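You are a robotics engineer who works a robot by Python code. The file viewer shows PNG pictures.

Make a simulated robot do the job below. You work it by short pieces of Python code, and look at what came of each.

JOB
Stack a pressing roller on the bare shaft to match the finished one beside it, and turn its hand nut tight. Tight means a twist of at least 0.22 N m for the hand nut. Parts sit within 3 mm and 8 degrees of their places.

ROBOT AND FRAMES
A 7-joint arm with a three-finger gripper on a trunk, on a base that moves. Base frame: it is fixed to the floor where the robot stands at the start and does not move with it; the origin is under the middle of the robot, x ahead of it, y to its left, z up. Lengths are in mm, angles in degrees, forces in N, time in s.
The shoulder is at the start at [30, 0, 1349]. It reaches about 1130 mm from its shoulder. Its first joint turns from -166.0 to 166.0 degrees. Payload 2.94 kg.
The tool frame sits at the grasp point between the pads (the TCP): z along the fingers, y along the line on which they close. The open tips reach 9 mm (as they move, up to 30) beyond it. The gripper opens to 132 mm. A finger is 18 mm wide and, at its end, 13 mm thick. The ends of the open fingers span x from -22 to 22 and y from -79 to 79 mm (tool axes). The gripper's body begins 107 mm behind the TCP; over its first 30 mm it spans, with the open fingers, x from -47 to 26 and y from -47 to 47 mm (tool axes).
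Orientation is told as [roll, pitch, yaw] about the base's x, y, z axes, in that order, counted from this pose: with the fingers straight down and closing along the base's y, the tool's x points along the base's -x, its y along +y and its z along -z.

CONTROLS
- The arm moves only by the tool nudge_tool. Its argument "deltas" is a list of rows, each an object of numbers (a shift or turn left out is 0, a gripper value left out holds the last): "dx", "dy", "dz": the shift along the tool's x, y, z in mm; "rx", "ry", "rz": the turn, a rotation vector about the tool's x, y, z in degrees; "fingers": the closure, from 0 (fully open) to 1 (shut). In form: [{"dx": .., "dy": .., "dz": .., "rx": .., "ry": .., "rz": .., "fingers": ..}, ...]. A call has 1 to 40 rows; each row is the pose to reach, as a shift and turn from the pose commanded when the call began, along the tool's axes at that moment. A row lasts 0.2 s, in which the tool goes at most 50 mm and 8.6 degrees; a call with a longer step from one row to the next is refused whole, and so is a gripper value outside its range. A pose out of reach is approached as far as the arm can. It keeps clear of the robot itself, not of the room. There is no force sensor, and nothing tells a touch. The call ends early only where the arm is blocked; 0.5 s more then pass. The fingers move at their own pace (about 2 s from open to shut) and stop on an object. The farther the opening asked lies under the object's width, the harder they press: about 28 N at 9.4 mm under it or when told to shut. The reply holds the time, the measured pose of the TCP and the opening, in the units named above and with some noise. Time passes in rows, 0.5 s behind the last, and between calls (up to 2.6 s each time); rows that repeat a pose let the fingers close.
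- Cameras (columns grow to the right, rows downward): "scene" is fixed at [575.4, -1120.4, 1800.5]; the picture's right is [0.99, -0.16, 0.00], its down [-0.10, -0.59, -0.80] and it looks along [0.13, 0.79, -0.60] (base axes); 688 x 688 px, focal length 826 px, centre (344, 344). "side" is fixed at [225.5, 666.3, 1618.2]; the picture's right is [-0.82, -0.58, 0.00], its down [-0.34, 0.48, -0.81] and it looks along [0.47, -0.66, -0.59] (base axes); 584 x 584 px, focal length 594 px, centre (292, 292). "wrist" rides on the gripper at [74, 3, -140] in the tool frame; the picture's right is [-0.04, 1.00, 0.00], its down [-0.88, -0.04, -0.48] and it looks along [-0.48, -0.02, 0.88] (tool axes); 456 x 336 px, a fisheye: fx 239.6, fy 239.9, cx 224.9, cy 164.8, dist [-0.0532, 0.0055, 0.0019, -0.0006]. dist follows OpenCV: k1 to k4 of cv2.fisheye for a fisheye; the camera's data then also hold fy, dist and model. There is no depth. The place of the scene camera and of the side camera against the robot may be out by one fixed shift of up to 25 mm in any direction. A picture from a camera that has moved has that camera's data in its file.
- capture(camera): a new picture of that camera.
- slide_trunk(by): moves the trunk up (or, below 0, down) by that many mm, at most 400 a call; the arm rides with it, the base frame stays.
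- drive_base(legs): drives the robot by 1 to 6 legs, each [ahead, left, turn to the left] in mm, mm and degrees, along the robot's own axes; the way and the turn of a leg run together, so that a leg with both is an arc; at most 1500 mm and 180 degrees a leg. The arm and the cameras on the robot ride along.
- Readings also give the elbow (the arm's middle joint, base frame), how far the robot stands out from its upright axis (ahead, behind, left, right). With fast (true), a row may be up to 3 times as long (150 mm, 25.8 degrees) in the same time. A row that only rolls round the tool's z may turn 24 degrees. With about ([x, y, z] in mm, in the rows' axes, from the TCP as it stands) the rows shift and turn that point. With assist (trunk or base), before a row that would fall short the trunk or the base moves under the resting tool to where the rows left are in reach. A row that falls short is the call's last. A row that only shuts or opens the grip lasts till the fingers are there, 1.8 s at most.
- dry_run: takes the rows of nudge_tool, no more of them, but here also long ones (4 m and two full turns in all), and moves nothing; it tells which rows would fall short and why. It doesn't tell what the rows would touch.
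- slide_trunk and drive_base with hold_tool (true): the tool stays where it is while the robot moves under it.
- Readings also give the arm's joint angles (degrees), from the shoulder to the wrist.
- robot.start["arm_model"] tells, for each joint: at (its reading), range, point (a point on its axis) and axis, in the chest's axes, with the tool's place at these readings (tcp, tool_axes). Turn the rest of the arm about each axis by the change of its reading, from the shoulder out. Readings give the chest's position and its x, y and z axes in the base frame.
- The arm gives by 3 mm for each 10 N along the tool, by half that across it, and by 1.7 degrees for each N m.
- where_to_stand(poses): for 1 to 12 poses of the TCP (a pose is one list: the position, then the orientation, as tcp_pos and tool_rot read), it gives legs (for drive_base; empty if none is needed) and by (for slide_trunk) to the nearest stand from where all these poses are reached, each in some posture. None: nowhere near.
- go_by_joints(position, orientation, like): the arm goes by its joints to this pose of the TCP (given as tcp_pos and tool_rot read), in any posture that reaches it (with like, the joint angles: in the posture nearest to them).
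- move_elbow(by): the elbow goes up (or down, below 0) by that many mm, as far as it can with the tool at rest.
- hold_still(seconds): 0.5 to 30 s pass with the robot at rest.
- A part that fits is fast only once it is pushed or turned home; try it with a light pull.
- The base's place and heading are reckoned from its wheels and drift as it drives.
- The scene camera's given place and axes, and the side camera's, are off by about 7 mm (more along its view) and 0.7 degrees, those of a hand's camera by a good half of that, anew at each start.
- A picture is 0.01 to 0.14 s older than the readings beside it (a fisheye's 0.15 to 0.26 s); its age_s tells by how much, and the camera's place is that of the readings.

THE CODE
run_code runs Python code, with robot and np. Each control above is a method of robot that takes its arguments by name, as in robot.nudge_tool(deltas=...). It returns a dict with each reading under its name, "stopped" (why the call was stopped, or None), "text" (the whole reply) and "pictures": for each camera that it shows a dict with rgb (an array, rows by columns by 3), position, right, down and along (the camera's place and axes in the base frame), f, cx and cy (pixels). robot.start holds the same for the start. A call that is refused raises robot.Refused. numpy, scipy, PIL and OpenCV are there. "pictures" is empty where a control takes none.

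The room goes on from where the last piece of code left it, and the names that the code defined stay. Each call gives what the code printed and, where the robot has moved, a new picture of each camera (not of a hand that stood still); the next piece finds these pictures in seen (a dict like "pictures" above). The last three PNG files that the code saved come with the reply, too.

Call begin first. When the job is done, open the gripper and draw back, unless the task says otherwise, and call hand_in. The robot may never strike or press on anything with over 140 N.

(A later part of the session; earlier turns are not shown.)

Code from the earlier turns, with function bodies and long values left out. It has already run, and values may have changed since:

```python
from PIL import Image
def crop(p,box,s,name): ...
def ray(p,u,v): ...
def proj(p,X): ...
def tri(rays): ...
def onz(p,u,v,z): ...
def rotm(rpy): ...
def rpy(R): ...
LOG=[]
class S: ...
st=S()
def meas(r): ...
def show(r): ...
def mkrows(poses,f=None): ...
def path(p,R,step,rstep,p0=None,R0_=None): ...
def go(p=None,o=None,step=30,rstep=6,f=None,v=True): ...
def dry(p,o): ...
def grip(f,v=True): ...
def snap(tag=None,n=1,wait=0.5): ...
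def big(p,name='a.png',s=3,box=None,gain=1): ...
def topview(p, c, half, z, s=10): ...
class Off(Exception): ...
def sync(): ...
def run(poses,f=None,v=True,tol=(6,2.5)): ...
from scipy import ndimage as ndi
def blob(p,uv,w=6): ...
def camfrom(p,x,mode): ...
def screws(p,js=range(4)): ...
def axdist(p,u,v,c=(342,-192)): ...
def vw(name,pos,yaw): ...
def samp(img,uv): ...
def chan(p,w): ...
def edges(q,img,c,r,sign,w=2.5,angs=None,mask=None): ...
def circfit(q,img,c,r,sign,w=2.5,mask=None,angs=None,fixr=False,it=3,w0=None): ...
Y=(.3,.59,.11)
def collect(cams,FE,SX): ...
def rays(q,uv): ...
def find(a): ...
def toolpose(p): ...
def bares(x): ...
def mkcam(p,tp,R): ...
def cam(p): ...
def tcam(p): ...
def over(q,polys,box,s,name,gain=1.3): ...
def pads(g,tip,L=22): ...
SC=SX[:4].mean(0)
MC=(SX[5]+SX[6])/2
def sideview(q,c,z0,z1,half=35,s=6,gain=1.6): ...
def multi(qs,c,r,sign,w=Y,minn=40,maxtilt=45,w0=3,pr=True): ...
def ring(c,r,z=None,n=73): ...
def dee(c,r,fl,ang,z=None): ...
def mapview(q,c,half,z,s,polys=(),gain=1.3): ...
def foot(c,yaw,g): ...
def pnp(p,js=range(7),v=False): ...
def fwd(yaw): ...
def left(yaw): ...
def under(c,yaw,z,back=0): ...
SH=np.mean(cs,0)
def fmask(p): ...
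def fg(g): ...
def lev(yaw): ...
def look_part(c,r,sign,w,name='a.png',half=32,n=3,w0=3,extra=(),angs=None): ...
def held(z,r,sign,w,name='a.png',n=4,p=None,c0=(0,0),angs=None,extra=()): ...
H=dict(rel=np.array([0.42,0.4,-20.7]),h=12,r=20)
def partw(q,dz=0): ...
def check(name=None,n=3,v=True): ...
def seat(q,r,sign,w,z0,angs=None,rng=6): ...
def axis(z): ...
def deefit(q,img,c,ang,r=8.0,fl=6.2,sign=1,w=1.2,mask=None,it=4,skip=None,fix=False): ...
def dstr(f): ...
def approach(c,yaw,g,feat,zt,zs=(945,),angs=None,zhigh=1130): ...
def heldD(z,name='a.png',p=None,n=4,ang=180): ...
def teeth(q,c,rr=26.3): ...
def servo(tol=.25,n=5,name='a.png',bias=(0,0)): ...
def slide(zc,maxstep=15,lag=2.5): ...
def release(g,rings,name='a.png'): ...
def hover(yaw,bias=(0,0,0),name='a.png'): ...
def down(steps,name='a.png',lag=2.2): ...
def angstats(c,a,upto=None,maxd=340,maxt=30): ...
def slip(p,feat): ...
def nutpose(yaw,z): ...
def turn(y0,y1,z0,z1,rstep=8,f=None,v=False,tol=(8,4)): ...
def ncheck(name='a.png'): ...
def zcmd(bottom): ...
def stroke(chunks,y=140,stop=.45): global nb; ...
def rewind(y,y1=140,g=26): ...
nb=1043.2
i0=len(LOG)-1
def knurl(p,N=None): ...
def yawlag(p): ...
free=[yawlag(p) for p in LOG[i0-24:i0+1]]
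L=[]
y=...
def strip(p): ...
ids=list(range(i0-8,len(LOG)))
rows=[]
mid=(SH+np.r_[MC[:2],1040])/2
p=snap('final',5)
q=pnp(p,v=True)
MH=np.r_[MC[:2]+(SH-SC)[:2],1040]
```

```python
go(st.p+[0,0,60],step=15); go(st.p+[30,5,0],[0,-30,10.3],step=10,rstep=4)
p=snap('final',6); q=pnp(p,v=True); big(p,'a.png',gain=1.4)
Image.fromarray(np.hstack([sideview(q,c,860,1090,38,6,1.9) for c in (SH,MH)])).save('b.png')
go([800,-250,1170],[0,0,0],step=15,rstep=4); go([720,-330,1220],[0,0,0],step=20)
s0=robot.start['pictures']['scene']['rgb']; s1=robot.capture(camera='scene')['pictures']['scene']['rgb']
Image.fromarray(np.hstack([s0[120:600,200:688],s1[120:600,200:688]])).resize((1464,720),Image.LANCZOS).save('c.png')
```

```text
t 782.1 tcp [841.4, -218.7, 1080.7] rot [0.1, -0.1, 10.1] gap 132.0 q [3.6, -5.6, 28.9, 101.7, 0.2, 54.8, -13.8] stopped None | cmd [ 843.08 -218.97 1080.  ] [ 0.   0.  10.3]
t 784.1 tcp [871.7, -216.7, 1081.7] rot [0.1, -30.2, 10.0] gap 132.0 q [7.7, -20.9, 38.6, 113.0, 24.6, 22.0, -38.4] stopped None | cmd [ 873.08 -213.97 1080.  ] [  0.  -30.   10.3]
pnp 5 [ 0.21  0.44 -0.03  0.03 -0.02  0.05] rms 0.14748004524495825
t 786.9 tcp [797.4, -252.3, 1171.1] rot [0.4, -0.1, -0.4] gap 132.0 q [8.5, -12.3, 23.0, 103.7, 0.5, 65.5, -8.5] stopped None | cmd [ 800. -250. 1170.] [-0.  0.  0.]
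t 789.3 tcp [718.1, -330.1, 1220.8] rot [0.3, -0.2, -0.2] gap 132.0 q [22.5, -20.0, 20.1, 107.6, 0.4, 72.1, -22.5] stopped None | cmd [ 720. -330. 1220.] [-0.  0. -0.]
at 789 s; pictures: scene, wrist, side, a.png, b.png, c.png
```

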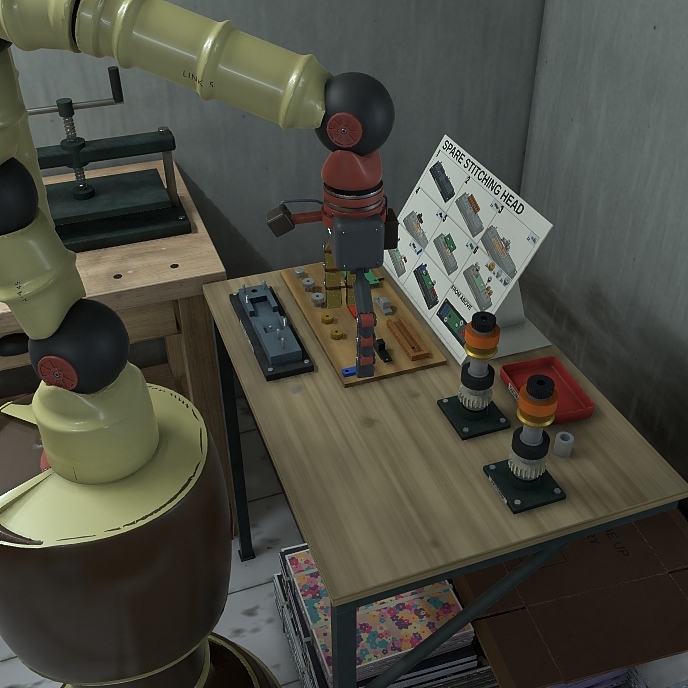

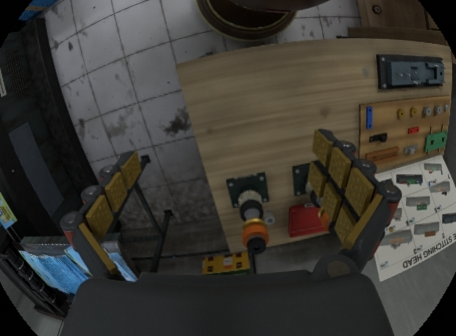

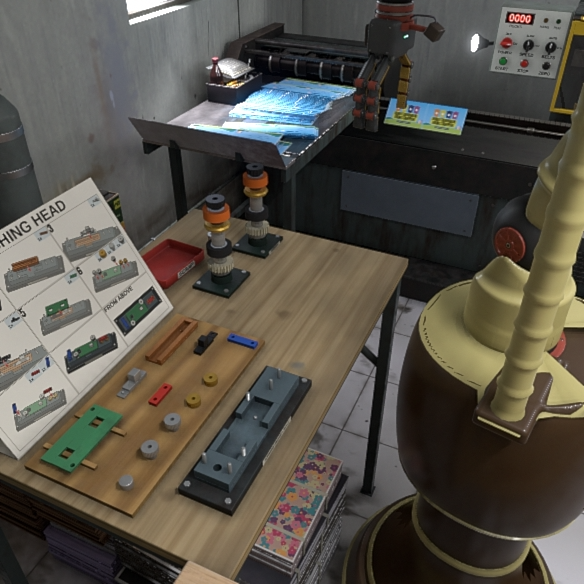

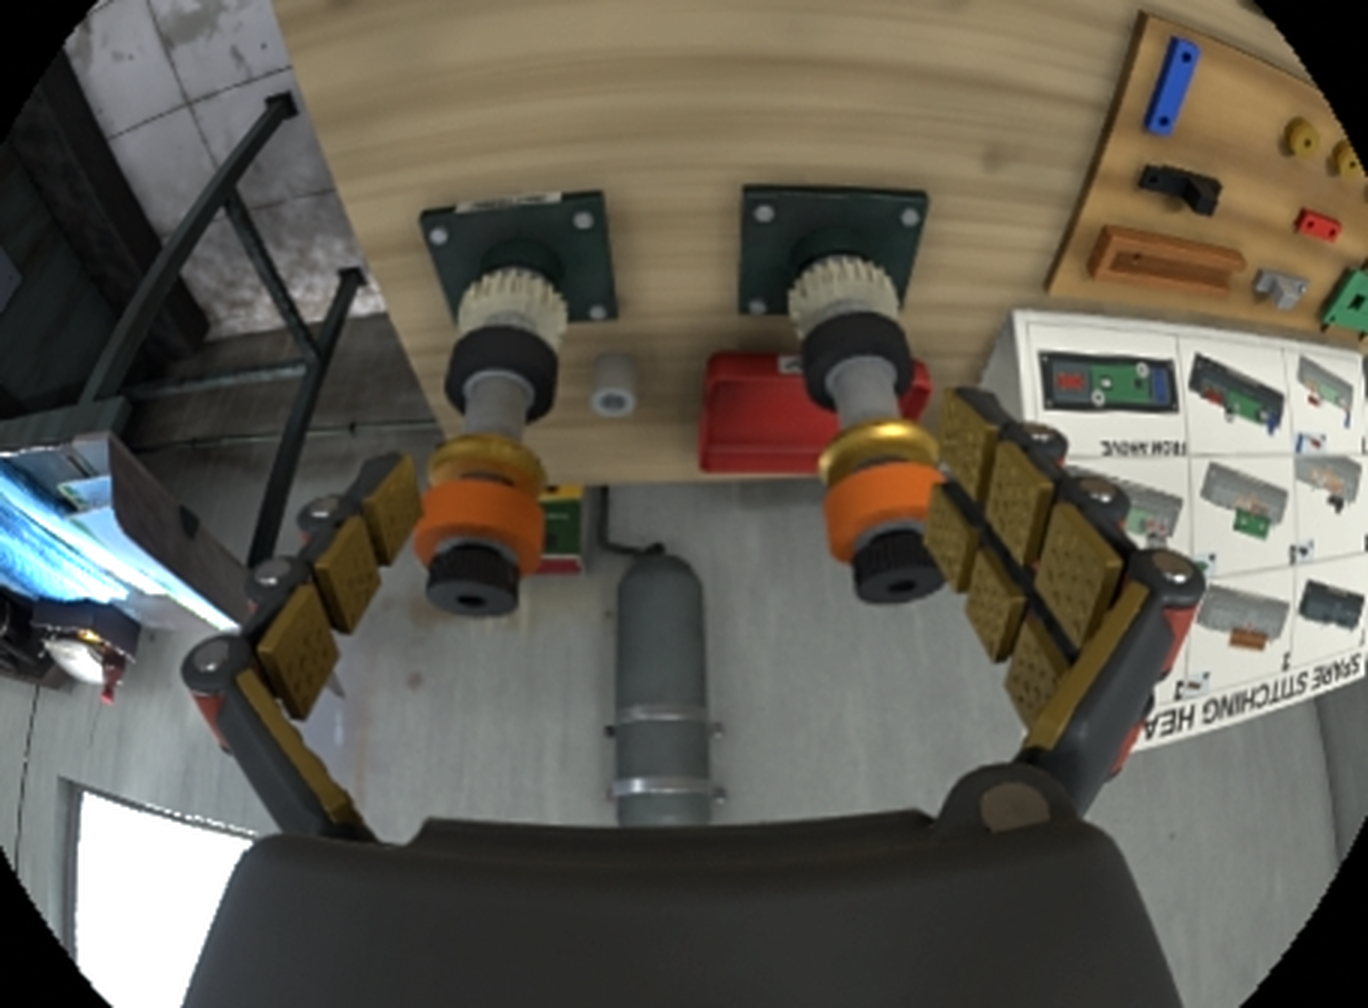

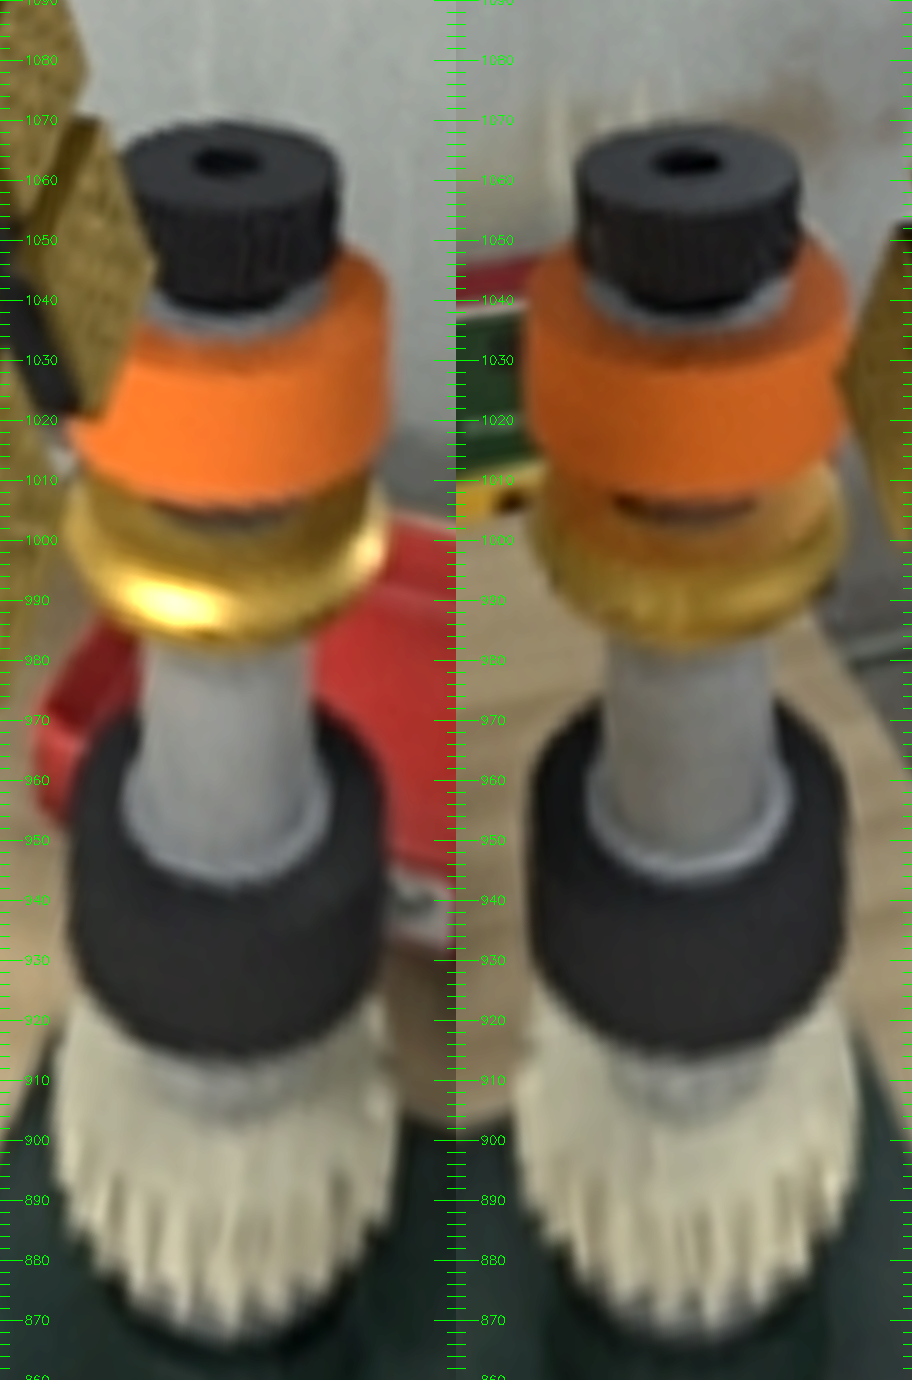

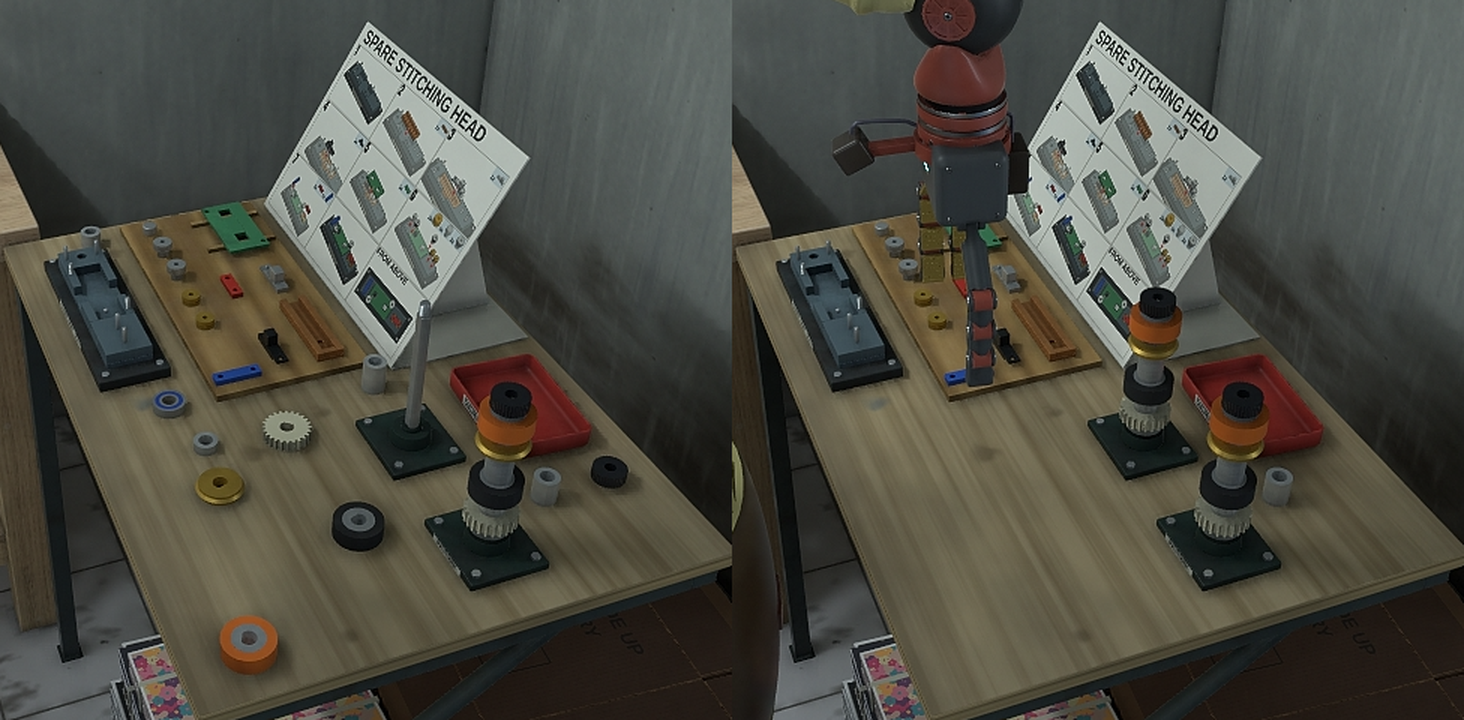

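Request:
hand_in()

```text
Handed in.
```

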